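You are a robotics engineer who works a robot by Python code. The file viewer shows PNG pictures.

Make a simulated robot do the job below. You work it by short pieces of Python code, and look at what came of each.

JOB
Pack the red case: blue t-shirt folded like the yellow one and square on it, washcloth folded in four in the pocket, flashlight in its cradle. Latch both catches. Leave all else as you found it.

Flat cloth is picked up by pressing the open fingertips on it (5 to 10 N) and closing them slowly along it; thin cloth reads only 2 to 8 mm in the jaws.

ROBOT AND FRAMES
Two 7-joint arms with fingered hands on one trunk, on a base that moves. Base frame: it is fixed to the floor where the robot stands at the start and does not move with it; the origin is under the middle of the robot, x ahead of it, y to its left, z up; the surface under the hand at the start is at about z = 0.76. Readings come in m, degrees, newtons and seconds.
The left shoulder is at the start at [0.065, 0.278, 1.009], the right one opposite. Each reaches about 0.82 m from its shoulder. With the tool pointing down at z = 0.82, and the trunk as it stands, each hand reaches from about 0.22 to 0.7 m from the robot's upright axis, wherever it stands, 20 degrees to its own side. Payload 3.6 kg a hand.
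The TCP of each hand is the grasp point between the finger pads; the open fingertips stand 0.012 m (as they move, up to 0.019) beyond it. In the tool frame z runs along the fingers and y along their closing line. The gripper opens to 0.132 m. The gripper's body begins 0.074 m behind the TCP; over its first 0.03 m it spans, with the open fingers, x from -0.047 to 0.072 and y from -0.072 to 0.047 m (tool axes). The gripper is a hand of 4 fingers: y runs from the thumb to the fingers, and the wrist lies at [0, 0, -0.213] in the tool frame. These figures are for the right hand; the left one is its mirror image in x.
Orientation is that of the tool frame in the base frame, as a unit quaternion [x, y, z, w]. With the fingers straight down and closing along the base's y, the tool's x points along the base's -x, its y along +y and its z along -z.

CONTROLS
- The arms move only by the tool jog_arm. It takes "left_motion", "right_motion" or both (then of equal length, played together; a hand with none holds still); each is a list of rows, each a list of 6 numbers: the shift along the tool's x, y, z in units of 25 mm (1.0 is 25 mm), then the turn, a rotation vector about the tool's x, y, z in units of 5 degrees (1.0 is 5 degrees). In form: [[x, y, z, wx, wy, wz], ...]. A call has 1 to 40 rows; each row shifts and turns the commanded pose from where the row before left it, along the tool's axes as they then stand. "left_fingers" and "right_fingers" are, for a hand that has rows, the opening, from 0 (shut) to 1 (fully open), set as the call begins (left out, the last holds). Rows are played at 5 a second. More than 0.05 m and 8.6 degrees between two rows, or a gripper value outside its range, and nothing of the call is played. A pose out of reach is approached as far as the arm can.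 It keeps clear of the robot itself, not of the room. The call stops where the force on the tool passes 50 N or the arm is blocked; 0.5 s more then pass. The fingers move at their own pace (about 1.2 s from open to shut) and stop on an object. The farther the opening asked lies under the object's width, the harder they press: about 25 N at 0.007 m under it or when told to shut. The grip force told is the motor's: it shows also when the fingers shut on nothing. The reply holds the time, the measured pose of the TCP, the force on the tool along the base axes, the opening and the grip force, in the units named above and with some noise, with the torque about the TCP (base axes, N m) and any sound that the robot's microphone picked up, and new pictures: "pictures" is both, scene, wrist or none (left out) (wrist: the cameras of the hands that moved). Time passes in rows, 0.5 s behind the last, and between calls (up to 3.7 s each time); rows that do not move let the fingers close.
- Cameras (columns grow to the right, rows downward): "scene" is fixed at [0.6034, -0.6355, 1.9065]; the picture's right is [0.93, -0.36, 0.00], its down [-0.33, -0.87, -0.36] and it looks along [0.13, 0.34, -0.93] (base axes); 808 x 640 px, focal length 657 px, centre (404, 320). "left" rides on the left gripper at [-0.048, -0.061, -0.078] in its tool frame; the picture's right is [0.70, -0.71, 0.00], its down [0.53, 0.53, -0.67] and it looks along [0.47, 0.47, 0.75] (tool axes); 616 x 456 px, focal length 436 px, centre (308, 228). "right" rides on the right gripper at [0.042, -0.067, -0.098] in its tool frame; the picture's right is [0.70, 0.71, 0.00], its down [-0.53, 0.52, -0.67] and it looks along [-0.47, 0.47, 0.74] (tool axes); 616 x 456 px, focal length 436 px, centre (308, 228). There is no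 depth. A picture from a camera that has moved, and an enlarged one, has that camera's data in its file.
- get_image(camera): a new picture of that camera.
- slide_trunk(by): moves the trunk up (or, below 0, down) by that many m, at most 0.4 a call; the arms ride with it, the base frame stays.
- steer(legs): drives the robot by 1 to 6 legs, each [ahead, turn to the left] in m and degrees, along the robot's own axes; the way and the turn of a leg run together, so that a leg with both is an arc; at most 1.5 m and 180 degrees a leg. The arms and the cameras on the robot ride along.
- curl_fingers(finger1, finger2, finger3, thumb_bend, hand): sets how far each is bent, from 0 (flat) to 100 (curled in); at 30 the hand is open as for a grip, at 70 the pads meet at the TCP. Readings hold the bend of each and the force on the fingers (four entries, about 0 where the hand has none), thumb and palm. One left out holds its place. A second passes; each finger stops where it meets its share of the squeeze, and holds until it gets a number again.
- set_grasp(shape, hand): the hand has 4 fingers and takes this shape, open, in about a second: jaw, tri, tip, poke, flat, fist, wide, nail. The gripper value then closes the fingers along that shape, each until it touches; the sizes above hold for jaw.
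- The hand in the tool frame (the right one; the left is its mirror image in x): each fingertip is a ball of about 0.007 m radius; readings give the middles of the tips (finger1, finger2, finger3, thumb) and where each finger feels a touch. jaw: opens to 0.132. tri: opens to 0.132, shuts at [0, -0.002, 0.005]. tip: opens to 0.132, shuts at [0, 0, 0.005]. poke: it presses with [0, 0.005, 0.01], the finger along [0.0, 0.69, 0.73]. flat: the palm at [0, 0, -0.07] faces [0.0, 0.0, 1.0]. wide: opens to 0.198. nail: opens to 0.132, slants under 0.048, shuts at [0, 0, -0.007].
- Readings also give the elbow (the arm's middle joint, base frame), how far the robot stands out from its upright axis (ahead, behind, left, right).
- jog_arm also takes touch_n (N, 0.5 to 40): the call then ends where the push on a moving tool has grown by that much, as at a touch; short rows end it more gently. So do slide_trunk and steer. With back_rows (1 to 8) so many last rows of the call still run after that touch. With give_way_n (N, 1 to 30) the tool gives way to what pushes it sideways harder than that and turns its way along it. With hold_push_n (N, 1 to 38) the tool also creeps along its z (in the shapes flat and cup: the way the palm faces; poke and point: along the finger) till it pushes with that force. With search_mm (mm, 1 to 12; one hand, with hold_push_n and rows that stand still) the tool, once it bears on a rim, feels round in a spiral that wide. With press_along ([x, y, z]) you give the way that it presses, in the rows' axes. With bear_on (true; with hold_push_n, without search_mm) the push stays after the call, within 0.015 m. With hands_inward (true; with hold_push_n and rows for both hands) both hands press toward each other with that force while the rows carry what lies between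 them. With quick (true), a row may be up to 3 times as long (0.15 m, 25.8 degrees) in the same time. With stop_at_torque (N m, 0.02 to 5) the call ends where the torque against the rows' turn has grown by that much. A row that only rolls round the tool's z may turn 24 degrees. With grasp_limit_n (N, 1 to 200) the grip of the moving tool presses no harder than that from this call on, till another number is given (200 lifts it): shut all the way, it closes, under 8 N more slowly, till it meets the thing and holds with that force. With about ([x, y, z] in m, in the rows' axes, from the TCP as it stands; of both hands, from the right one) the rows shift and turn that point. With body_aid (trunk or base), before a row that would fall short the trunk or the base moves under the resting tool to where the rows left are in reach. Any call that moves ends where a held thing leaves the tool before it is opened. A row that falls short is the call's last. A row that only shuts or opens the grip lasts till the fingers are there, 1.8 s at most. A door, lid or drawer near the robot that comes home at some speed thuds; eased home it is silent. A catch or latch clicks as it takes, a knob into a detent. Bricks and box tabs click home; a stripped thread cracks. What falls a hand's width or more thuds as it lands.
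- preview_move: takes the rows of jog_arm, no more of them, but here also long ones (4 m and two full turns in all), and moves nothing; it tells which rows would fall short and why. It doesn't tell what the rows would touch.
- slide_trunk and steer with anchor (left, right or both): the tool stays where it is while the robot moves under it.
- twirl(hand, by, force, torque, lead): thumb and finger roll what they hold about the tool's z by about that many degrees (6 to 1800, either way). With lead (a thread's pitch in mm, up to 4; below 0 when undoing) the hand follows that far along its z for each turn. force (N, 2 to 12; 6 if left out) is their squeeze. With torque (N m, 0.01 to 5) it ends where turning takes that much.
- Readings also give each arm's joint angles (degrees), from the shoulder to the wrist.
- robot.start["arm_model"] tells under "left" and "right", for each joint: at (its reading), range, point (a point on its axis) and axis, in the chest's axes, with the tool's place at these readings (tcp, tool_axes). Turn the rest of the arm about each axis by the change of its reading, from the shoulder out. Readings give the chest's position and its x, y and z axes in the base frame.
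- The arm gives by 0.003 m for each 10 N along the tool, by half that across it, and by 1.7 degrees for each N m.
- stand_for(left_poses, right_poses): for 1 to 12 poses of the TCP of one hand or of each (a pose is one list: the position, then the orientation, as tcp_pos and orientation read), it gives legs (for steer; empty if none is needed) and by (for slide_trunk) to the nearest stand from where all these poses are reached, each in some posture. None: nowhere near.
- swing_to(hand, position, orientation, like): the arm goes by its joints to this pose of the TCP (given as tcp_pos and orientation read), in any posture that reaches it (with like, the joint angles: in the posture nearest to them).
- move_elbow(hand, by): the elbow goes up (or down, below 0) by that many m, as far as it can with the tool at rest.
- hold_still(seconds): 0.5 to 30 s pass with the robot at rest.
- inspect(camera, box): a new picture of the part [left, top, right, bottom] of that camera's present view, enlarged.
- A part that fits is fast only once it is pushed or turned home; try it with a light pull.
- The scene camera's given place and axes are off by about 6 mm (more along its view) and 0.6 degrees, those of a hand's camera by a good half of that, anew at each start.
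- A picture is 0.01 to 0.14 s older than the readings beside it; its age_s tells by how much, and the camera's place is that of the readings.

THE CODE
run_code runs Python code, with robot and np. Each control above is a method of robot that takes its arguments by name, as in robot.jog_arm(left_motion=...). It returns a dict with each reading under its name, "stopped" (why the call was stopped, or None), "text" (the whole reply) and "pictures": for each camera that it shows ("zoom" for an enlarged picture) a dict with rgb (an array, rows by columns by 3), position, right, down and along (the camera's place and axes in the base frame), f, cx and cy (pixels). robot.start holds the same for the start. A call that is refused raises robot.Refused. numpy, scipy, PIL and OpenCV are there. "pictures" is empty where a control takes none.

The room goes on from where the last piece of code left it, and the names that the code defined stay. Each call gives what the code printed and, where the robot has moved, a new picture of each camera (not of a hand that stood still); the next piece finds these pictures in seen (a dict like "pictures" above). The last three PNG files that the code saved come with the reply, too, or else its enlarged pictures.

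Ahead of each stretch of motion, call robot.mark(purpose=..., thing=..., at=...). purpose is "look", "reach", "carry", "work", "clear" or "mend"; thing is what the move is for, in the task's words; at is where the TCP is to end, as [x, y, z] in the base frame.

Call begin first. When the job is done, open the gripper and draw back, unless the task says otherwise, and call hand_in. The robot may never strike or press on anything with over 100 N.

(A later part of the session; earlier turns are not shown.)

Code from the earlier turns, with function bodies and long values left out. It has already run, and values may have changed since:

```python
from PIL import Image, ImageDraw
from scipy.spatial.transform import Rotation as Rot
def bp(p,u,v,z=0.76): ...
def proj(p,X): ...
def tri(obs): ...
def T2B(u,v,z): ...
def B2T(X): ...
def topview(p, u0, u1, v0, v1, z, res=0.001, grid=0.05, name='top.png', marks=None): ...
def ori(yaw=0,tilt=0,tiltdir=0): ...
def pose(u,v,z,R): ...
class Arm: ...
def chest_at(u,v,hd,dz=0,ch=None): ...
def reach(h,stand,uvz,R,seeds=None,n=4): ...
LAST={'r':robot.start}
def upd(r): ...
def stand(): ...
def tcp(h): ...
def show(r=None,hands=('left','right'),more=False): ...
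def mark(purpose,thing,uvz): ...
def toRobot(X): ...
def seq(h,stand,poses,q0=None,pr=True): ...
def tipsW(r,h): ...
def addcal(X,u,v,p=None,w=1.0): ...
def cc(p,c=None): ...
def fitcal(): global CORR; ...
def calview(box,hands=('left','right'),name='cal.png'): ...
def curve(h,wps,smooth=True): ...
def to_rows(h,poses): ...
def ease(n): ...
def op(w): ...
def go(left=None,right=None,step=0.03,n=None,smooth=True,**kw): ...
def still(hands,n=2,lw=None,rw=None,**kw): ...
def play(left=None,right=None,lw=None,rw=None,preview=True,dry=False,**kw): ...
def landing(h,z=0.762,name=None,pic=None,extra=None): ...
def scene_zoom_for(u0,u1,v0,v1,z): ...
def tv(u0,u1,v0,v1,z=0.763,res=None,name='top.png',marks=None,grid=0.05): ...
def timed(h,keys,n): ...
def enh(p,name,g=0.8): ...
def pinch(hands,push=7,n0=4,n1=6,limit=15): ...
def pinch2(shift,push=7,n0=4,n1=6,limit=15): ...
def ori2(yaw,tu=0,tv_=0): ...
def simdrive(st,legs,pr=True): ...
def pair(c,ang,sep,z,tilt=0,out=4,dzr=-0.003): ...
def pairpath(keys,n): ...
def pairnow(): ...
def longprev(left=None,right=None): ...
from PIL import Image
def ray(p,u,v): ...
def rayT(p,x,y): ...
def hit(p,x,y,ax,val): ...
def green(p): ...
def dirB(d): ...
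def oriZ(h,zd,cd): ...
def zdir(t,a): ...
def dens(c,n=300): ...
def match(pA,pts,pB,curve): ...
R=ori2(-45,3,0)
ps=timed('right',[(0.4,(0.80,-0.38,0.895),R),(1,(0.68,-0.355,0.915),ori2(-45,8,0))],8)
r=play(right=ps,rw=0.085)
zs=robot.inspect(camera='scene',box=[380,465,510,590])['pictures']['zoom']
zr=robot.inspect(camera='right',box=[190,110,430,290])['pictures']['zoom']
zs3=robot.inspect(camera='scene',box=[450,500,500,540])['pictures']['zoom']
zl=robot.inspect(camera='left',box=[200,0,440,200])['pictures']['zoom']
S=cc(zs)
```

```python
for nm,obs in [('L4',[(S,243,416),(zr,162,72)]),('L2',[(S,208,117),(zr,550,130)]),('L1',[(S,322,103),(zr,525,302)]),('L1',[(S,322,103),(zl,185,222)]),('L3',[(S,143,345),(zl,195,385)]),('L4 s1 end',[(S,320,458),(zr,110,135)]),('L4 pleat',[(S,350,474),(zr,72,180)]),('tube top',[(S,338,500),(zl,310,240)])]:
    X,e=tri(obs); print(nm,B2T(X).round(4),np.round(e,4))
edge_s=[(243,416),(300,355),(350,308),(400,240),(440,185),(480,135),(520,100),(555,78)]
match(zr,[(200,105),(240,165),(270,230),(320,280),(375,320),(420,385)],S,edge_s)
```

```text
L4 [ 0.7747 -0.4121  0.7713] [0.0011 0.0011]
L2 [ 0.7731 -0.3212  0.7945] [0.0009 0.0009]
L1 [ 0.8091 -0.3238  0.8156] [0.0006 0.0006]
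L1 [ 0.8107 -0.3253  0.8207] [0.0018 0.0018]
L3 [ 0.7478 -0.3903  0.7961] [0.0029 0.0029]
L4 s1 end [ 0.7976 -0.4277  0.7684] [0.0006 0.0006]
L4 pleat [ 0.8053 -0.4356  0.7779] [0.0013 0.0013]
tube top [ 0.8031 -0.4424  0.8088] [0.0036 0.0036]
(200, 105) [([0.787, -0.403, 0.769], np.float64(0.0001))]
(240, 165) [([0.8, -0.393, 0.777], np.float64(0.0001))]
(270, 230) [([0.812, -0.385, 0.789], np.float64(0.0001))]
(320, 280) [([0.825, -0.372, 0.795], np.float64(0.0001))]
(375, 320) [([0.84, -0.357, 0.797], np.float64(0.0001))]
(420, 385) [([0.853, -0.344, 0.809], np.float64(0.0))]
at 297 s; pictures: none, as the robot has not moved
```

```python
mark('mend','washcloth',(0.797,-0.411,0.785))
R=ori2(-45,3,0)
ps=timed('right',[(0.55,(0.785,-0.405,0.87),ori2(-45,4,0)),(0.8,(0.797,-0.411,0.825),R),(1,(0.797,-0.411,0.797),R)],11)
pl_=timed('left',[(1,(0.68,-0.10,0.93),oriZ('left',zdir(65,-90),(1,0,0.3)))],11)
r=play(pl_,ps,rw=0.047); show(r,['right','left'])
landing('right',z=0.778)
```

```text
t 299.4 stopped None stand [ 0.29  -0.094 -7.1  ] chest [0.2632, -0.1669, 1.169] [0.9297, -0.3677, -0.023]
  right [ 0.7971 -0.4115  0.7963] z [ 0.05  0.   -1.  ] yaw -45.0 F [0.3 0.2 0.7] w 0.0468 g 0.1 q [57.5, 41.2, -61.5, 74.0, 68.4, -78.8, -10.4]
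  left [ 0.6797 -0.1009  0.93  ] z [ 0.   -0.91 -0.42] yaw 53.8 F [1.4 0.3 0.2] w 0.0696 g 0.0 q [76.8, 57.6, -101.4, 118.0, -133.4, -5.2, 55.0]
    left joints allow a turn about the tool's z of [250.0, -140.0]
    right joints allow a turn about the tool's z of [230.0, -160.0]
at 299 s; pictures: scene, right, left, right_land.png
```

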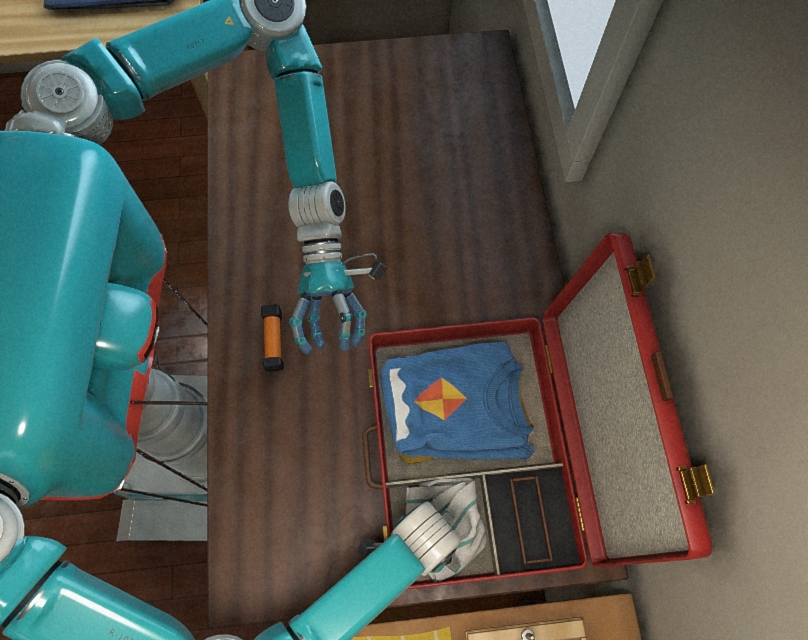

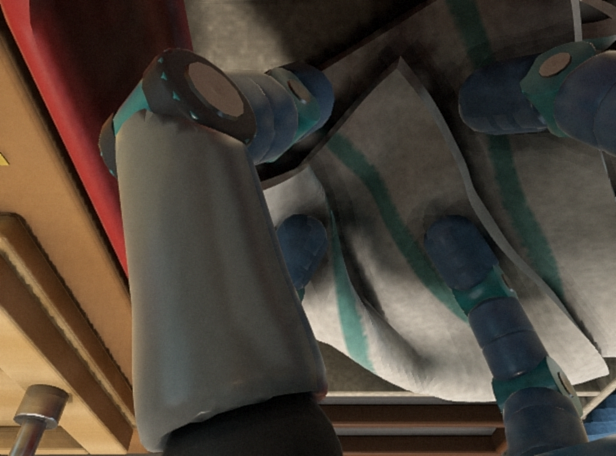

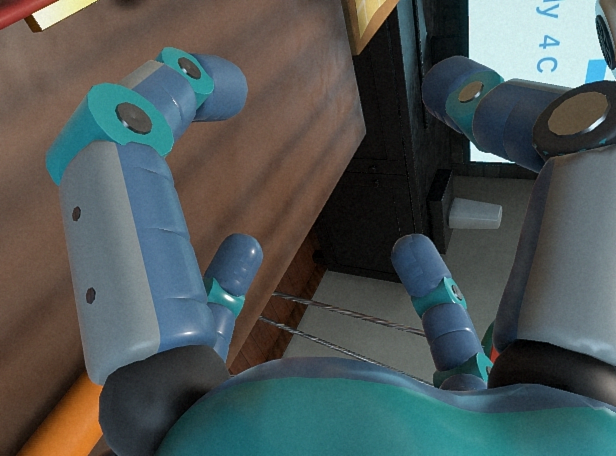

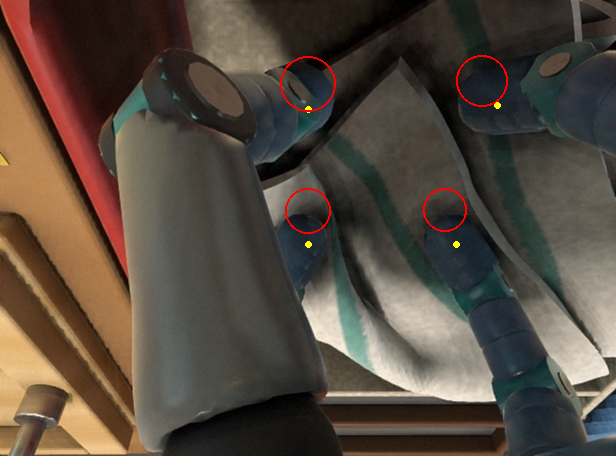

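```python
r=play(right=[(np.array([0.797,-0.4105,z_]),R) for z_ in (0.792,0.788,0.784,0.781)],touch_n=3); show(r,['right'])
pinch2({'right':(0,0)},push=6,n0=3,limit=15)
```

```text
t 300.7 stopped stopped in row 4 (right hand): the force on the tool changed by as much as was asked; the commanded pose now lies on the row's line, as far along as the tool got stand [ 0.29  -0.094 -7.1  ] chest [0.263, -0.1666, 1.169] [0.9297, -0.3677, -0.0227]
  right [ 0.7965 -0.4104  0.7897] z [ 0.05  0.   -1.  ] yaw -45.0 F [ 0.4 -0.1  2.3] w 0.0472 g 0.0 q [57.2, 40.4, -61.8, 72.8, 68.0, -78.5, -10.8]
    right joints allow a turn about the tool's z of [230.0, -160.0]
    stopped in row 4 (right hand) the force on the tool changed by as much as was asked; the commanded pose now lies on the row's line, as far along as the tool got
t 301.6 stopped None stand [ 0.29  -0.094 -7.1  ] chest [0.2629, -0.1666, 1.169] [0.9297, -0.3677, -0.0225]
  right [ 0.7966 -0.41    0.788 ] z [ 0.05  0.   -1.  ] yaw -45.0 F [ 0.2 -0.5  4.4] w 0.0474 g 0.1 q [57.1, 40.2, -61.8, 72.6, 67.9, -78.3, -10.9]
t 304.7 stopped None stand [ 0.29  -0.094 -7.1  ] chest [0.2629, -0.1665, 1.169] [0.9297, -0.3677, -0.0225]
  right [ 0.7975 -0.4101  0.7833] z [ 0.05  0.   -1.  ] yaw -45.0 F [ 1.  -0.3  6. ] w 0.0 g 7.6 q [57.0, 39.7, -61.9, 71.6, 67.6, -77.8, -11.3]
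t 305.3 stopped None stand [ 0.29  -0.094 -7.1  ] chest [0.263, -0.1665, 1.169] [0.9297, -0.3677, -0.0226]
  right [ 0.7975 -0.4099  0.7832] z [ 0.05  0.   -1.  ] yaw -45.0 F [1.4 0.4 5.4] w 0.0 g 15.1 q [57.0, 39.6, -61.9, 71.6, 67.6, -77.8, -11.3]
     bend [67.0, 68.0, 70.0, 70.0] ff [0.1, 0.1, 0.1, 0.1, 0.0, 0.1] tips [[0.0085, -0.0008, 0.0064], [-0.0004, 0.0108, 0.0047], [-0.0063, 0.0003, 0.0048], [0.0007, -0.0077, 0.0062]] elbow [ 0.536 -0.542  1.057]
at 305 s; pictures: scene, right
```

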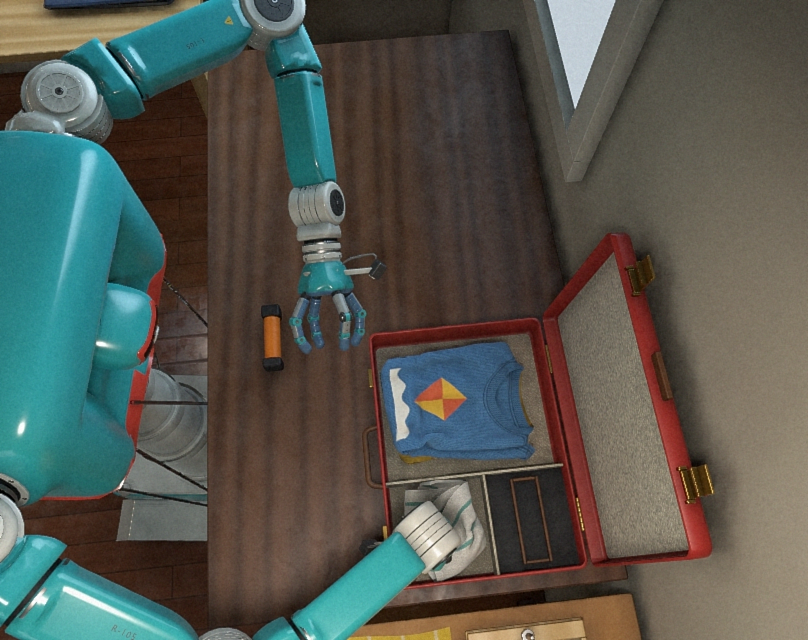

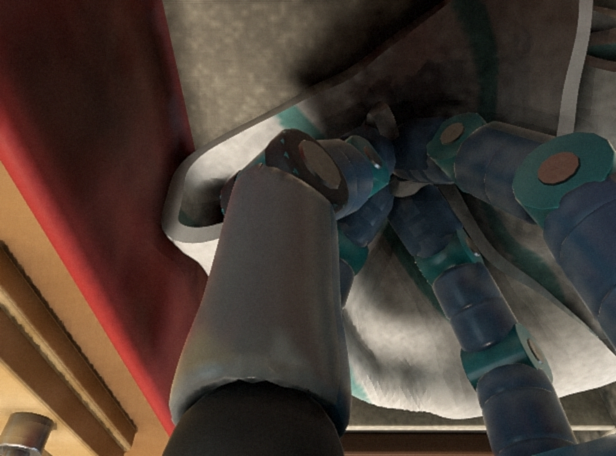

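```python
ps=timed('right',[(1,(0.80,-0.405,0.835),ori2(-45,5,0))],5)
r=play(right=ps); show(r,['right'],more=True)
```

```text
t 306.8 stopped None stand [ 0.29  -0.094 -7.1  ] chest [0.2632, -0.1668, 1.169] [0.9297, -0.3677, -0.0229]
  right [ 0.7996 -0.4055  0.8324] z [ 0.09 -0.01 -1.  ] yaw -45.1 F [-0.2  0.3 -0.3] w 0.0 g 15.4 q [59.3, 43.2, -59.8, 79.3, 68.1, -82.0, -7.1]
     bend [67.0, 69.0, 71.0, 70.0] ff [0.0, 0.0, 0.1, 0.1, 0.1, 0.0] tips [[0.0085, -0.0008, 0.0064], [0.0001, 0.0094, 0.0042], [-0.0047, -0.0005, 0.0049], [-0.0001, -0.0073, 0.006]] elbow [ 0.535 -0.555  1.077]
    right joints allow a turn about the tool's z of [230.0, -160.0]
at 307 s; pictures: scene, right
```

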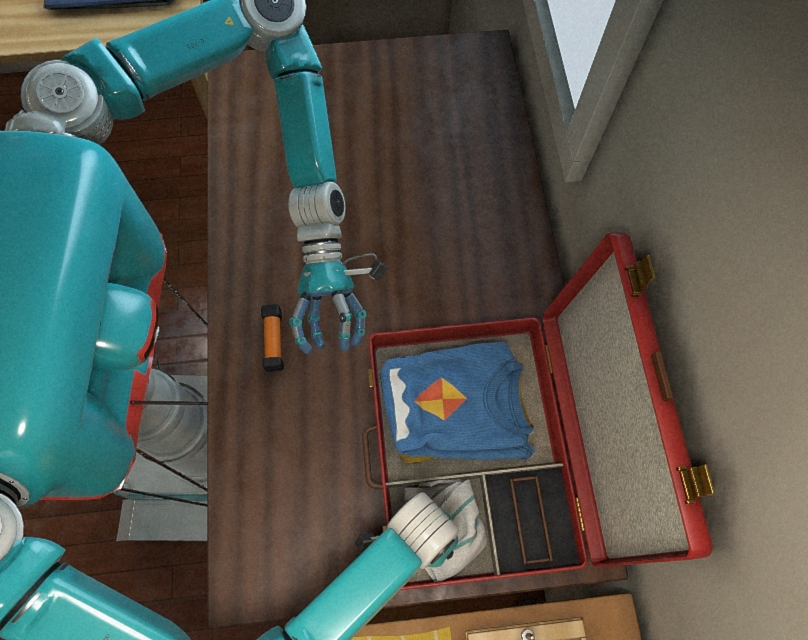

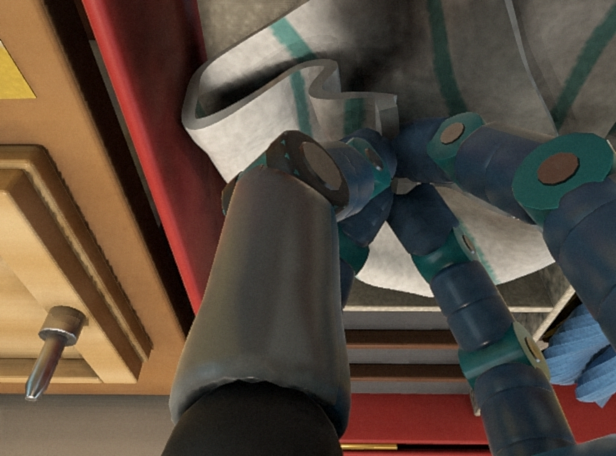

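```python
mark('mend','washcloth',(0.62,-0.29,1.125))
ps=timed('right',[(0.3,(0.805,-0.40,0.97),ori2(-45,5,20)),(0.56,(0.77,-0.39,1.09),ori2(-45,8,42)),(0.82,(0.67,-0.355,1.125),ori2(-45,8,55)),(1,(0.62,-0.30,1.125),ori2(-45,8,60))],24)
r=play(right=ps); show(r,['right'],more=True)
pl=robot.get_image(camera='left')['pictures']['left']; enh(pl,'l.png')
```

```text
t 312.0 stopped None stand [ 0.29  -0.094 -7.1  ] chest [0.263, -0.1668, 1.1699] [0.9297, -0.3677, -0.0225]
  right [ 0.619  -0.3013  1.1268] z [ 0.11  0.86 -0.49] yaw -65.2 F [ 0.  -0.1 -0.6] w 0.0 g 15.1 q [37.1, 67.3, -12.9, 126.2, 121.6, -64.8, 5.4]
     bend [67.0, 70.0, 71.0, 70.0] ff [0.0, 0.1, 0.1, 0.0, 0.0, 0.0] tips [[0.0092, 0.0001, 0.0081], [0.0002, 0.0081, 0.0042], [-0.0037, 0.0003, 0.0035], [-0.0001, -0.0073, 0.006]] elbow [ 0.406 -0.661  1.101]
    right joints allow a turn about the tool's z of [200.0, -190.0]
at 312 s; pictures: scene, right, l.png
```

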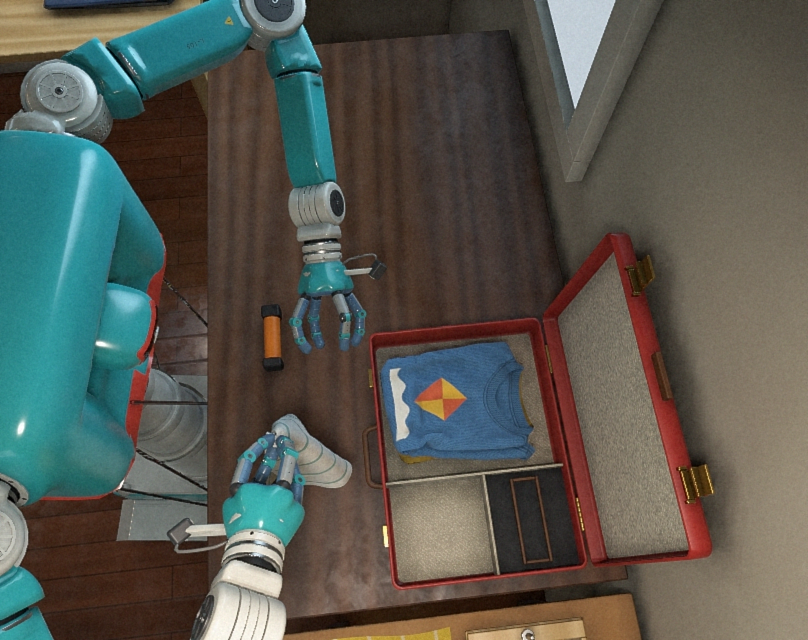

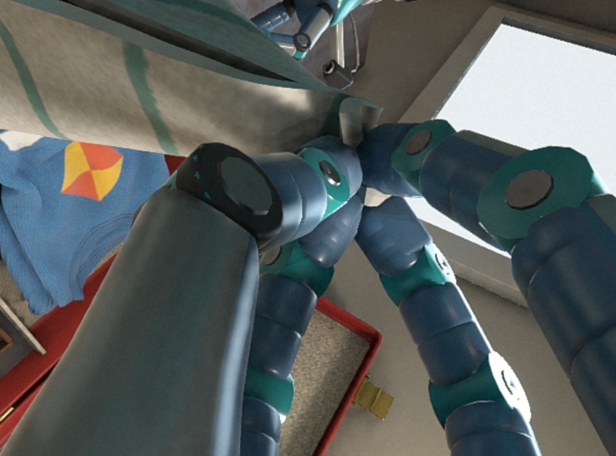

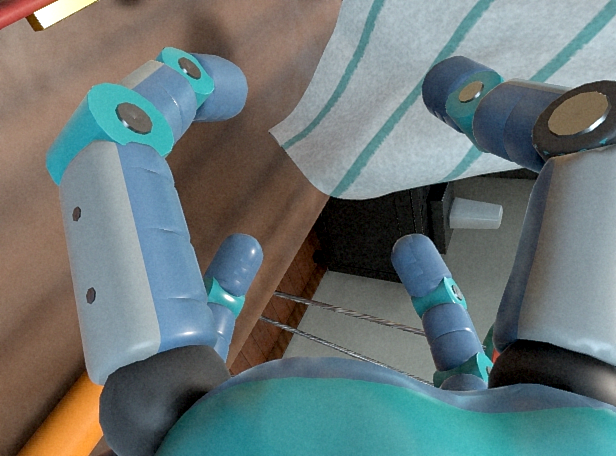

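```python
zs=robot.inspect(camera='scene',box=[215,395,375,522])['pictures']['zoom']; enh(zs,'a.png')
zr=robot.inspect(camera='right',box=[0,0,400,200])['pictures']['zoom']; enh(zr,'b.png')
zl=robot.inspect(camera='left',box=[256,0,616,250])['pictures']['zoom']; enh(zl,'l.png')
o,d=rayT(pl,270,130); print(o.round(3), [ (o+d*(v-o[1])/d[1]).round(3) for v in (-0.26,-0.28,-0.3)])
```

```text
[ 0.756 -0.016  0.984] [array([ 0.601, -0.26 ,  0.793]), array([ 0.588, -0.28 ,  0.778]), array([ 0.575, -0.3  ,  0.762])]
at 316 s; pictures: a.png, b.png, l.png
```

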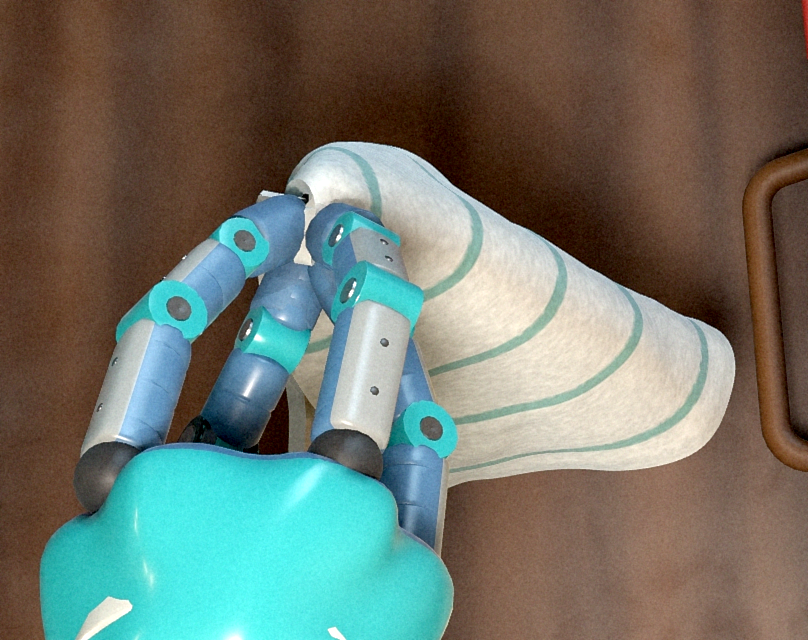

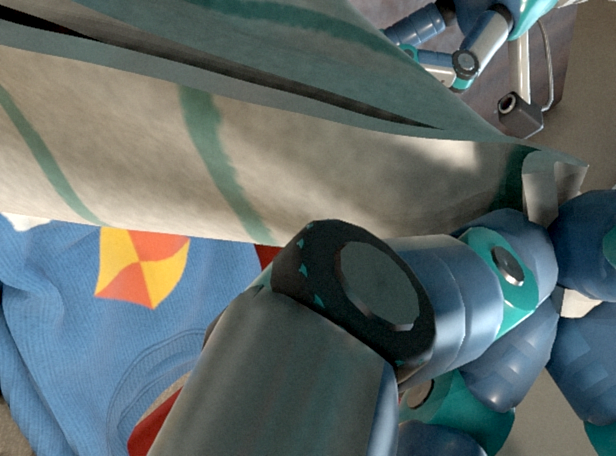

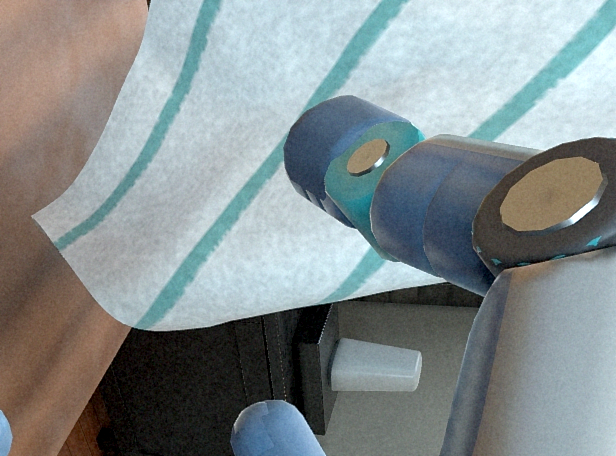

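```python
def Rz(a): return Rot.from_euler('z',a,degrees=True)
def rel(h,keys,n): return timed(h,keys,n)
for P in [(0.66,-0.30,1.12),(0.70,-0.30,1.16)]:
  for psi,lean_t,lean_a in [(-120,30,20),(-120,40,30),(-135,35,45),(-135,50,60),(-120,50,0)]:
    cam=Rz(psi).apply([-1,0,0])
    R_=oriZ('right',zdir(lean_t,lean_a),cam)
    ps=timed('right',[(1,P,R_)],22)
    print(P,psi,lean_t,lean_a,end=' ')
    pv=robot.preview_move(right_motion=to_rows('right',ps)); print(pv['text'].split('left fingertips')[0].split('right fingertips')[0][:140].replace('\n',' '))
```

```text
(0.66, -0.3, 1.12) -120 30 20 every row is in reach 
(0.66, -0.3, 1.12) -120 40 30 every row is in reach 
(0.66, -0.3, 1.12) -135 35 45 every row is in reach 
(0.66, -0.3, 1.12) -135 50 60 every row is in reach 
(0.66, -0.3, 1.12) -120 50 0 right hand would fall short: row 10, 11, 12, 13, 14, 15, 16, 17, 18, 19, 20, 21 (row 10: joint 4 at its end (1 is at the shoulder); short by
(0.7, -0.3, 1.16) -120 30 20 every row is in reach 
(0.7, -0.3, 1.16) -120 40 30 every row is in reach 
(0.7, -0.3, 1.16) -135 35 45 every row is in reach 
(0.7, -0.3, 1.16) -135 50 60 every row is in reach 
(0.7, -0.3, 1.16) -120 50 0 right hand would fall short: row 13, 15 (row 13: joint 4 at its end (1 is at the shoulder); short by 0.002 m and 5.0 degrees; another postur
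at 320 s; pictures: scene
```

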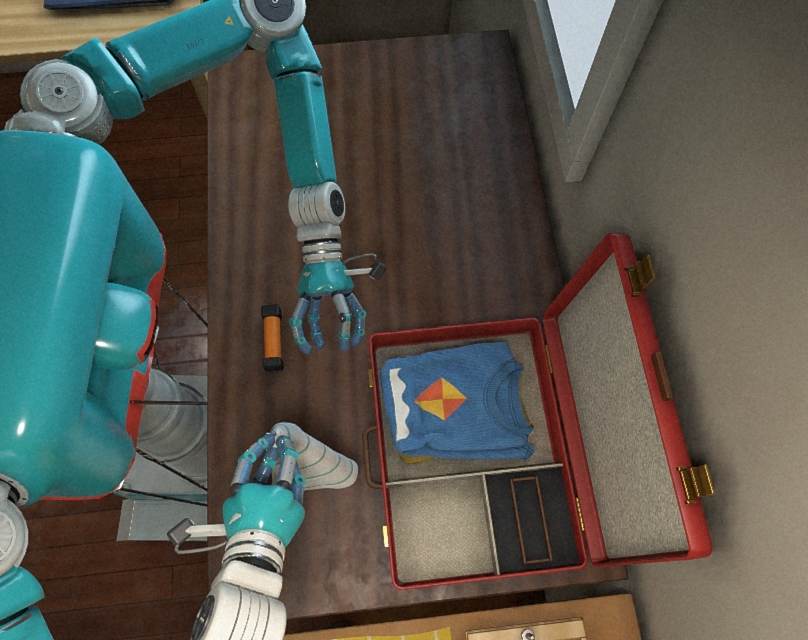

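```python
R_=oriZ('right',zdir(35,40),Rz(-125).apply([-1,0,0]))
ps=timed('right',[(1,(0.635,-0.30,1.125),R_)],20)
r=play(right=ps); show(r,['right'],more=True)
pl=robot.get_image(camera='left')['pictures']['left']; enh(pl,'l.png')
zs=robot.inspect(camera='scene',box=[215,395,375,522])['pictures']['zoom']; enh(zs,'a.png')
```

```text
t 328.3 stopped None stand [ 0.29  -0.094 -7.1  ] chest [0.263, -0.1667, 1.1699] [0.9297, -0.3677, -0.0225]
  right [ 0.6357 -0.3004  1.1249] z [ 0.44  0.37 -0.82] yaw -162.7 F [-0.4 -0.2 -0.7] w 0.0 g 15.4 q [72.7, 73.3, -38.4, 138.8, 92.1, -76.0, 155.1]
     bend [67.0, 70.0, 71.0, 70.0] ff [0.1, 0.0, 0.1, 0.1, 0.1, 0.0] tips [[0.0092, 0.0001, 0.0081], [0.0005, 0.007, 0.0041], [-0.0037, 0.0003, 0.0035], [-0.0001, -0.0073, 0.006]] elbow [ 0.459 -0.645  1.221]
    right joints allow a turn about the tool's z of [10.0, -320.0]
at 329 s; pictures: scene, right, l.png, a.png
```

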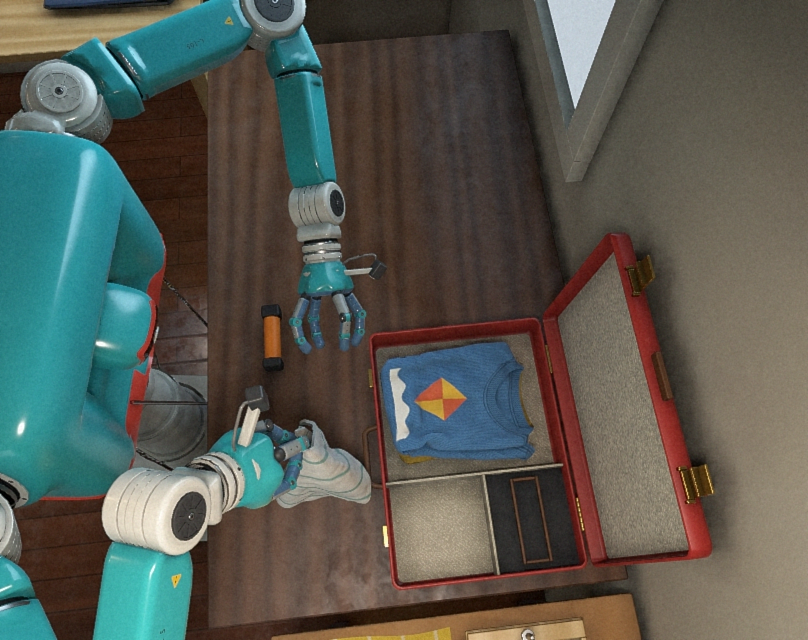

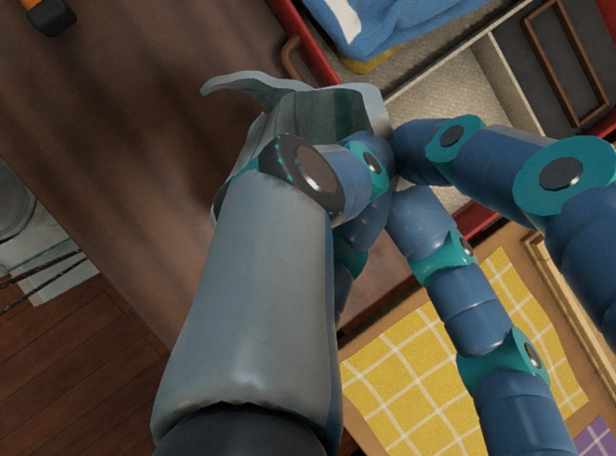

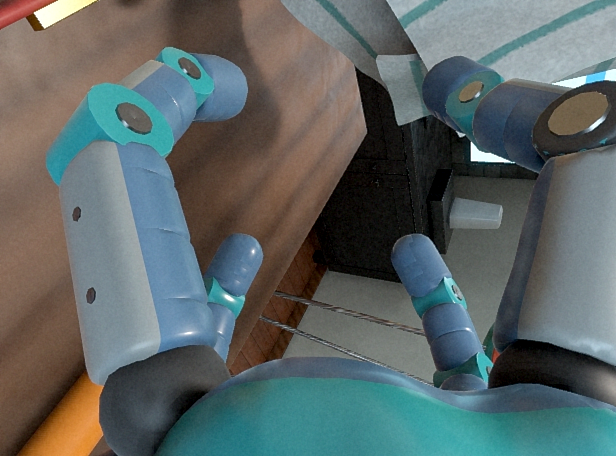

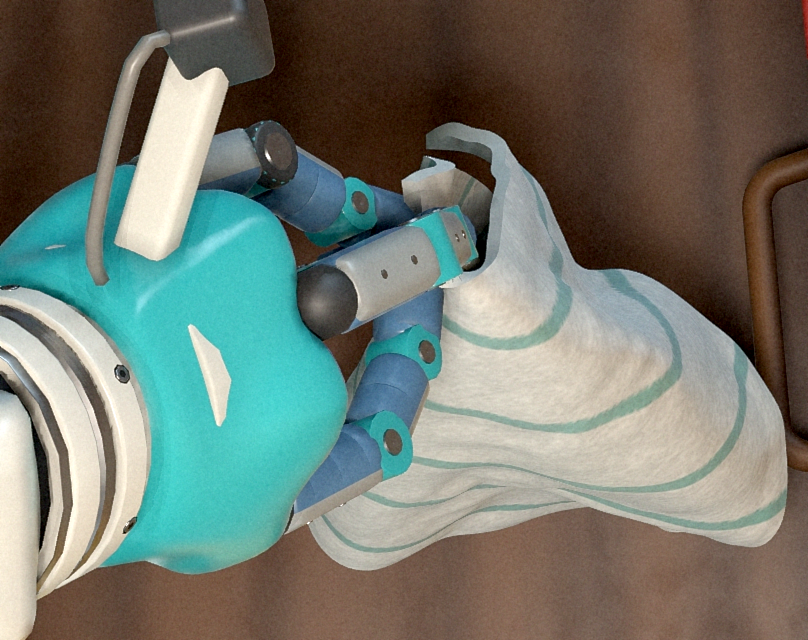

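```python
pl=robot.get_image(camera='left')['pictures']['left']
zl=robot.inspect(camera='left',box=[256,0,616,250])['pictures']['zoom']; enh(zl,'l.png')
zs=robot.inspect(camera='scene',box=[255,400,385,510])['pictures']['zoom']; enh(zs,'a.png')
zr=robot.inspect(camera='right',box=[160,30,440,240])['pictures']['zoom']; enh(zr,'b.png')
```

```text
at 333 s; pictures: l.png, a.png, b.png
```

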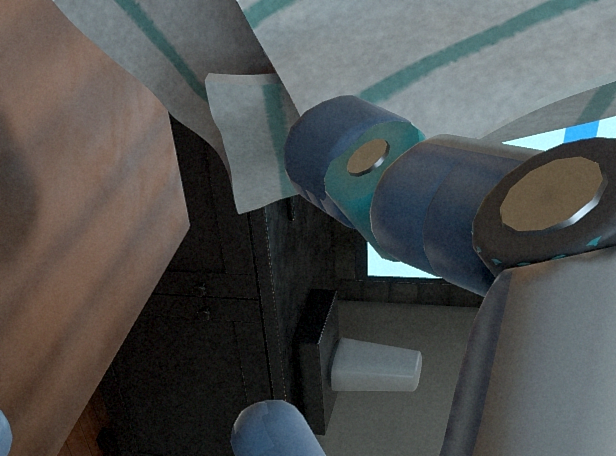

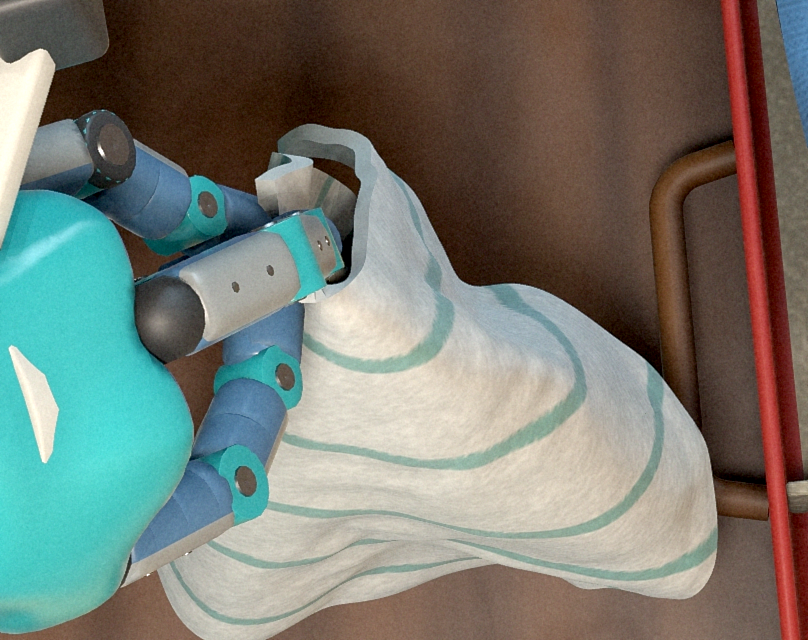

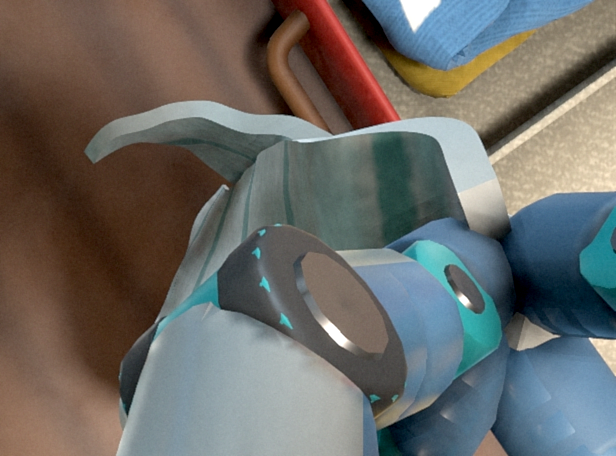

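```python
S=cc(zs)
X,e=tri([(S,279,144),(zr,90,156)]); C1=B2T(X); print('outer corner',C1.round(4),np.round(e,4), 'in left',proj(zl,X).round(0))
X,e=tri([(S,258,180),(zl,238,213)]); print('inner corner',B2T(X).round(4),np.round(e,4))
X,e=tri([(S,273,153),(zl,238,213)]); print('inner corner b',B2T(X).round(4),np.round(e,4))
X,e=tri([(zr,222,188),(zl,238,213)]); print('inner corner c',B2T(X).round(4),np.round(e,4), proj(S,X).round(0))
edge_s=[(279,144),(295,135),(315,131),(345,137),(365,155),(368,200),(360,260),(340,288)]
match(zr,[(110,135),(150,118),(200,108),(250,122),(300,128),(340,138),(400,126)],S,edge_s)
for x,y in [(280,85),(260,48),(238,0)]:
    print([hit(zl,x,y,1,v).round(3).tolist() for v in (-0.22,-0.24,-0.26)])
```

```text
outer corner [ 0.6174 -0.2258  0.9159] [0. 0.] in left [270. 234.]
inner corner [ 0.6143 -0.2344  0.9031] [0.0051 0.0051]
inner corner b [ 0.6186 -0.228   0.9055] [0.0048 0.0048]
inner corner c [ 0.6326 -0.2465  0.903 ] [0.017 0.017] [348. 225.]
(110, 135) [([0.626, -0.225, 0.922], np.float64(0.0)), ([0.63, -0.213, 0.842], np.float64(0.0))]
(150, 118) [([0.637, -0.23, 0.937], np.float64(0.0006))]
(200, 108) [([0.643, -0.242, 0.988], np.float64(0.0008))]
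(250, 122) [([0.64, -0.256, 1.051], np.float64(0.0)), ([0.649, -0.252, 1.002], np.float64(0.0))]
(300, 128) [([0.641, -0.263, 1.078], np.float64(0.0)), ([0.652, -0.261, 1.029], np.float64(0.0))]
(340, 138) [([0.641, -0.268, 1.095], np.float64(0.0)), ([0.654, -0.267, 1.045], np.float64(0.0))]
(400, 126) [([0.644, -0.271, 1.11], np.float64(0.0)), ([0.657, -0.272, 1.071], np.float64(0.0))]
[[0.67, -0.22, 0.926], [0.661, -0.24, 0.92], [0.653, -0.26, 0.914]]
[[0.68, -0.22, 0.921], [0.673, -0.24, 0.915], [0.665, -0.26, 0.909]]
[[0.693, -0.22, 0.917], [0.687, -0.24, 0.91], [0.681, -0.26, 0.904]]
at 333 s; pictures: none, as the robot has not moved
```

```python
R_=Rz(-40)*tcp('right')[1]
pr_=timed('right',[(0.4,(0.68,-0.302,1.172),Rz(-12)*tcp('right')[1]),(1,(0.79,-0.31,1.18),R_)],14)
RL=oriZ('left',zdir(80,-42),(0.67,0.74,0))
pl_=timed('left',[(1,(0.752,-0.176,0.975),RL)],14)
r=play(pl_,pr_,lw=0.06); show(r,['left','right'])
r=upd(robot.hold_still(seconds=1.0))
```

```text
t 338.6 stopped None stand [ 0.29  -0.094 -7.1  ] chest [0.2632, -0.1668, 1.1698] [0.9297, -0.3677, -0.0227]
  left [ 0.7526 -0.1756  0.9753] z [ 0.73 -0.66 -0.17] yaw 128.2 F [2.2 0.5 1. ] w 0.0602 g 0.1 q [82.2, 32.6, -104.0, 119.1, -19.5, -70.3, -20.3]
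  right [ 0.7904 -0.3097  1.1807] z [ 0.58  0.   -0.82] yaw 157.3 F [-0.7 -0.3 -0.8] w 0.0 g 15.0 q [78.1, 39.4, -30.7, 106.2, 59.2, -112.7, 172.6]
    left joints allow a turn about the tool's z of [120.0, -250.0]
    right joints allow a turn about the tool's z of [0.0, -350.0]
at 340 s; pictures: scene, right, left
```

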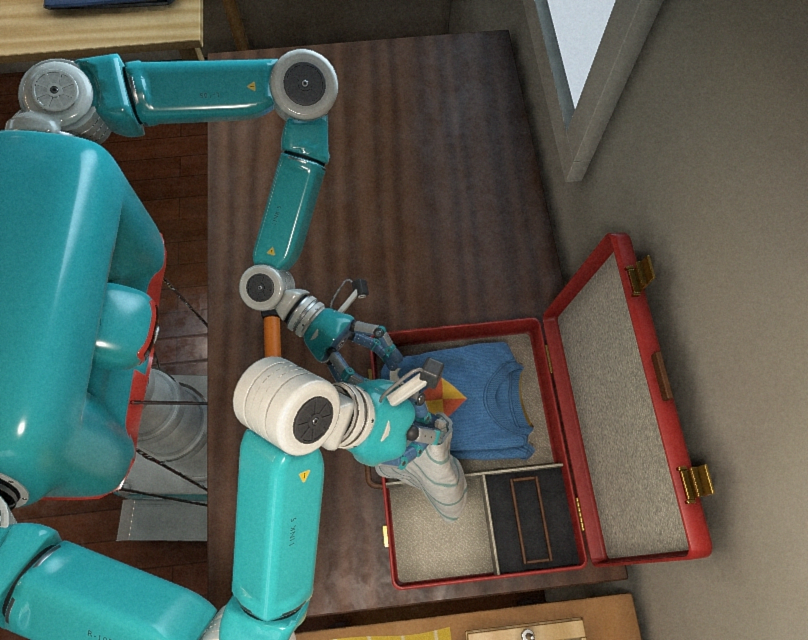

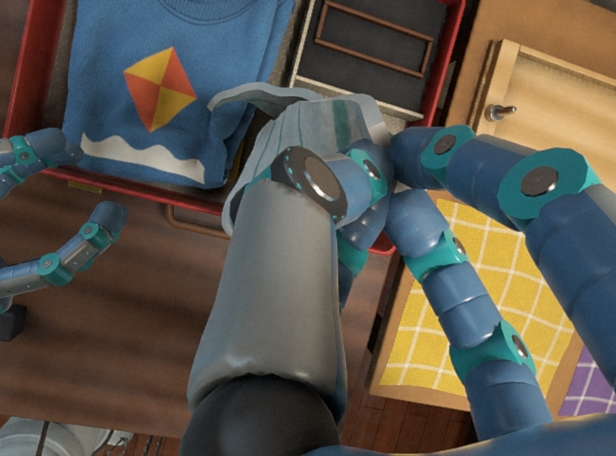

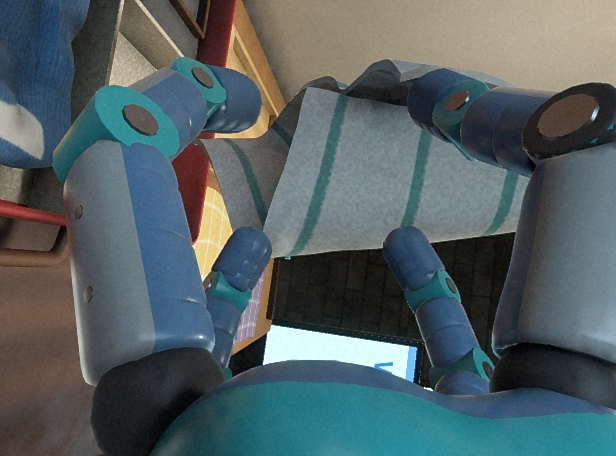

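```python
zl=robot.inspect(camera='left',box=[230,20,530,240])['pictures']['zoom']; enh(zl,'l.png')
zs=robot.inspect(camera='scene',box=[370,385,490,480])['pictures']['zoom']; enh(zs,'a.png')
zr=robot.inspect(camera='right',box=[170,40,410,220])['pictures']['zoom']; enh(zr,'b.png')
```

```text
at 344 s; pictures: l.png, a.png, b.png
```

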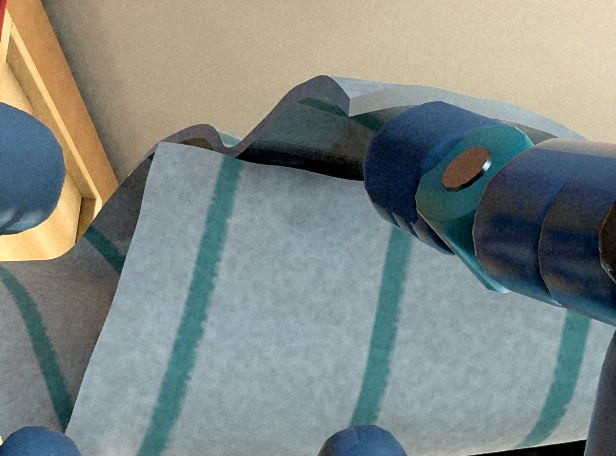

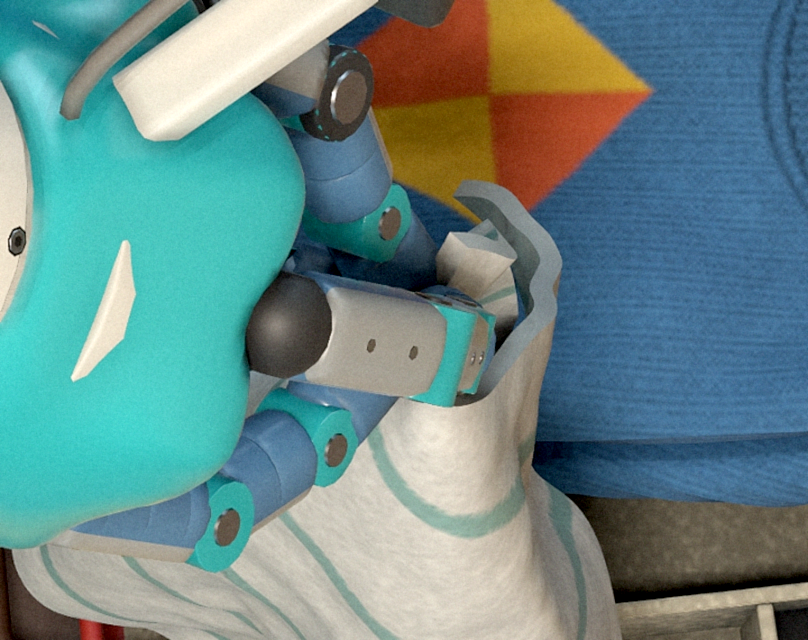

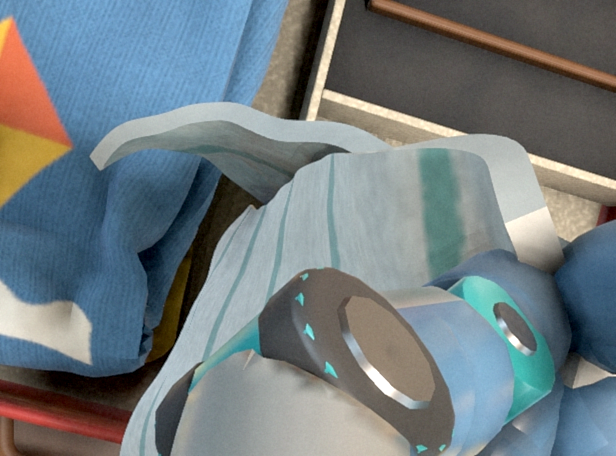

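```python
S=cc(zs)
for nm,obs in [('S+R',[(S,459,193),(zr,96,162)]),('S+L',[(S,459,193),(zl,349,105)]),('R+L',[(zr,96,162),(zl,349,105)])]:
    X,e=tri(obs); print(nm,B2T(X).round(4),np.round(e,4))
X,e=tri([(zr,250,207),(zl,158,143)]); print('inner corner',B2T(X).round(4),np.round(e,4),proj(S,X).round(0))
edge_s=[(459,193),(475,188),(500,200),(525,228),(548,262),(540,290),(540,320),(505,355),(485,395)]
print('upper edge'); match(zr,[(125,135),(165,118),(215,110),(260,122),(300,130)],S,edge_s)
print('upper edge (left)'); match(zl,[(380,98),(420,94),(470,103),(520,120)],S,edge_s)
print('lower edge'); match(zl,[(335,88),(322,80),(295,95),(265,130),(235,152)],S,[(459,193),(485,212),(505,240),(520,280),(525,320)])
print([B2T(x).round(4) for x in tipsW(LAST['r'],'left')])
```

```text
S+R [ 0.8291 -0.2386  0.944 ] [0.0004 0.0004]
S+L [ 0.8264 -0.2494  0.9947] [0.0021 0.0021]
R+L [ 0.8243 -0.2423  0.9947] [0.0008 0.0008]
inner corner [ 0.8301 -0.2848  0.9468] [0.0013 0.0013] [494. 397.]
upper edge
(125, 135) [([0.838, -0.245, 0.954], np.float64(0.0)), ([0.855, -0.238, 0.836], np.float64(0.0))]
(165, 118) [([0.847, -0.255, 0.94], np.float64(0.0008))]
(215, 110) [([0.841, -0.269, 1.006], np.float64(0.0013))]
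(260, 122) [([0.832, -0.277, 1.064], np.float64(0.0)), ([0.836, -0.278, 1.042], np.float64(0.0))]
(300, 130) [([0.823, -0.281, 1.11], np.float64(0.0)), ([0.832, -0.285, 1.063], np.float64(0.0))]
upper edge (left)
(380, 98) [([0.837, -0.261, 1.003], np.float64(0.0002))]
(420, 94) [([0.837, -0.262, 1.012], np.float64(0.0018))]
(470, 103) [([0.836, -0.265, 1.024], np.float64(0.0023))]
(520, 120) [([0.835, -0.268, 1.036], np.float64(0.0019))]
lower edge
(335, 88) [([0.835, -0.26, 0.991], np.float64(0.0023))]
(322, 80) [([0.836, -0.259, 0.988], np.float64(0.0028))]
(295, 95) [([0.834, -0.258, 0.983], np.float64(0.0005))]
(265, 130) [([0.823, -0.248, 0.977], np.float64(0.0027)), ([0.835, -0.275, 0.976], np.float64(0.0016))]
(235, 152) []
[array([ 0.7706, -0.1573,  0.9492]), array([ 0.7353, -0.1944,  0.9488]), array([ 0.7426, -0.2011,  0.9984]), array([ 0.7773, -0.1617,  1.0001])]
at 344 s; pictures: none, as the robot has not moved
```

```python
RL=oriZ('left',zdir(86,-50),(0.77,0.64,0)); za=zdir(86,-50)
CC=np.array([0.8345,-0.259,0.997]); PL=CC-0.005*za
mark('mend','washcloth',PL)
r=play(left=timed('left',[(1,PL-0.035*za,RL)],5),lw=0.046); show(r,['left'],more=True)
p=robot.get_image(camera='left')['pictures']['left']
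I=Image.fromarray(p['rgb']); D=ImageDraw.Draw(I)
a=proj(p,T2B(0.825,-0.246,0.9947)); D.ellipse([a[0]-4,a[1]-4,a[0]+4,a[1]+4],outline='red')
a=proj(p,T2B(*CC)); D.ellipse([a[0]-4,a[1]-4,a[0]+4,a[1]+4],fill='yellow')
I.save('l.png'); pl=p
zr=robot.inspect(camera='right',box=[90,40,410,280])['pictures']['zoom']; enh(zr,'b.png')
```

```text
t 345.3 stopped None stand [ 0.29  -0.094 -7.1  ] chest [0.2632, -0.1669, 1.1698] [0.9297, -0.3677, -0.0227]
  left [ 0.8088 -0.2292  0.9998] z [ 0.64 -0.76 -0.07] yaw 125.9 F [2.1 0.6 0.7] w 0.0452 g 0.1 q [83.3, 29.7, -100.2, 102.0, -28.3, -51.7, -13.8]
     bend [56.0, 56.0, 56.0, 56.0] ff [0.0, 0.1, 0.0, 0.1, 0.1, 0.0] tips [[-0.0296, 0.0001, 0.0055], [-0.0004, 0.0298, 0.0048], [0.0289, -0.0007, 0.0053], [0.0001, -0.0302, 0.0059]] elbow [0.68  0.189 1.153]
    left joints allow a turn about the tool's z of [120.0, -240.0]
at 345 s; pictures: scene, left, l.png, b.png
```

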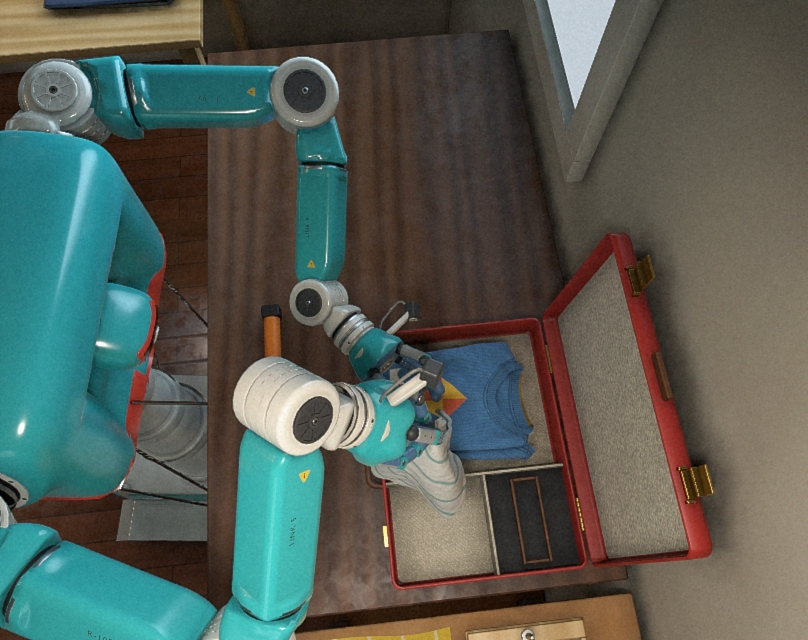

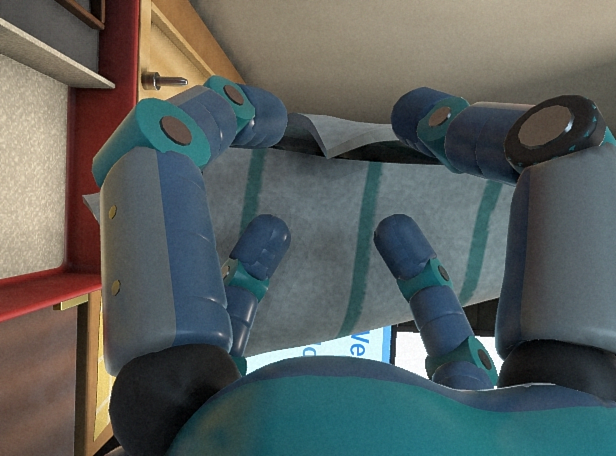

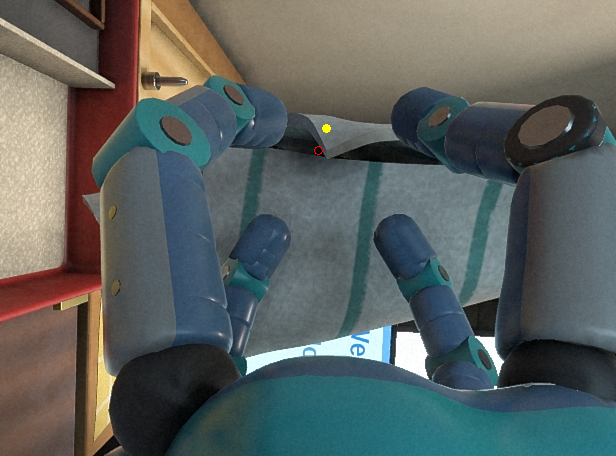

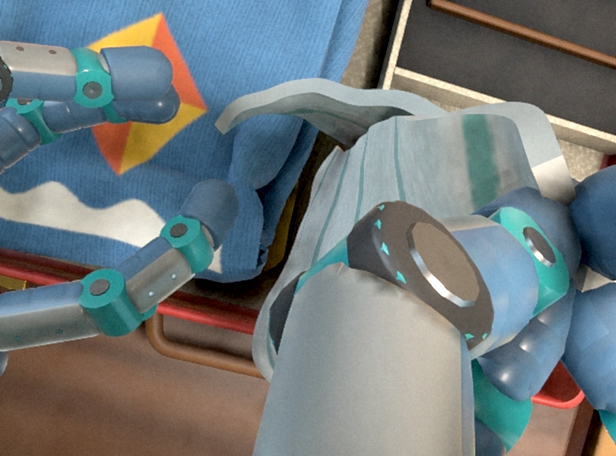

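```python
PL2=PL-0.002*za+np.array([0,0,0.001])
r=play(left=timed('left',[(1,PL2,RL)],3)); show(r,['left'])
Image.fromarray(robot.get_image(camera='left')['pictures']['left']['rgb']).save('l0.png')
r=still(['left'],1,lw=0,grasp_limit_n=15); show(r,['left'],more=True)
zr=robot.inspect(camera='right',box=[90,40,410,280])['pictures']['zoom']; enh(zr,'b.png')
```

```text
t 346.3 stopped None stand [ 0.29  -0.094 -7.1  ] chest [0.2633, -0.1669, 1.1698] [0.9297, -0.3677, -0.0228]
  left [ 0.8296 -0.2539  0.9987] z [ 0.64 -0.76 -0.07] yaw 126.3 F [2.3 0.5 0.9] w 0.0452 g 0.0 q [83.2, 25.5, -98.6, 93.7, -28.3, -47.5, -12.3]
    left joints allow a turn about the tool's z of [110.0, -230.0]
t 348.3 stopped None stand [ 0.29  -0.094 -7.1  ] chest [0.2632, -0.1669, 1.1698] [0.9297, -0.3677, -0.0228]
  left [ 0.8294 -0.2535  0.9989] z [ 0.64 -0.76 -0.07] yaw 126.4 F [2.6 0.4 1.1] w 0.0 g 0.1 q [83.2, 25.5, -98.6, 93.8, -28.3, -47.6, -12.3]
     bend [67.0, 67.0, 65.0, 70.0] ff [0.0, 0.1, 0.1, 0.2, 0.0, 0.0] tips [[-0.0096, 0.0004, 0.0064], [-0.0001, 0.0116, 0.0068], [0.0117, -0.0006, 0.0075], [0.0002, -0.007, 0.0081]] elbow [0.68  0.167 1.146]
    left_mean force [2.47, -0.24, 1.04]
    right_mean force [-0.58, -0.19, -0.57]
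    left joints allow a turn about the tool's z of [110.0, -230.0]
at 348 s; pictures: scene, left, l0.png, b.png
```

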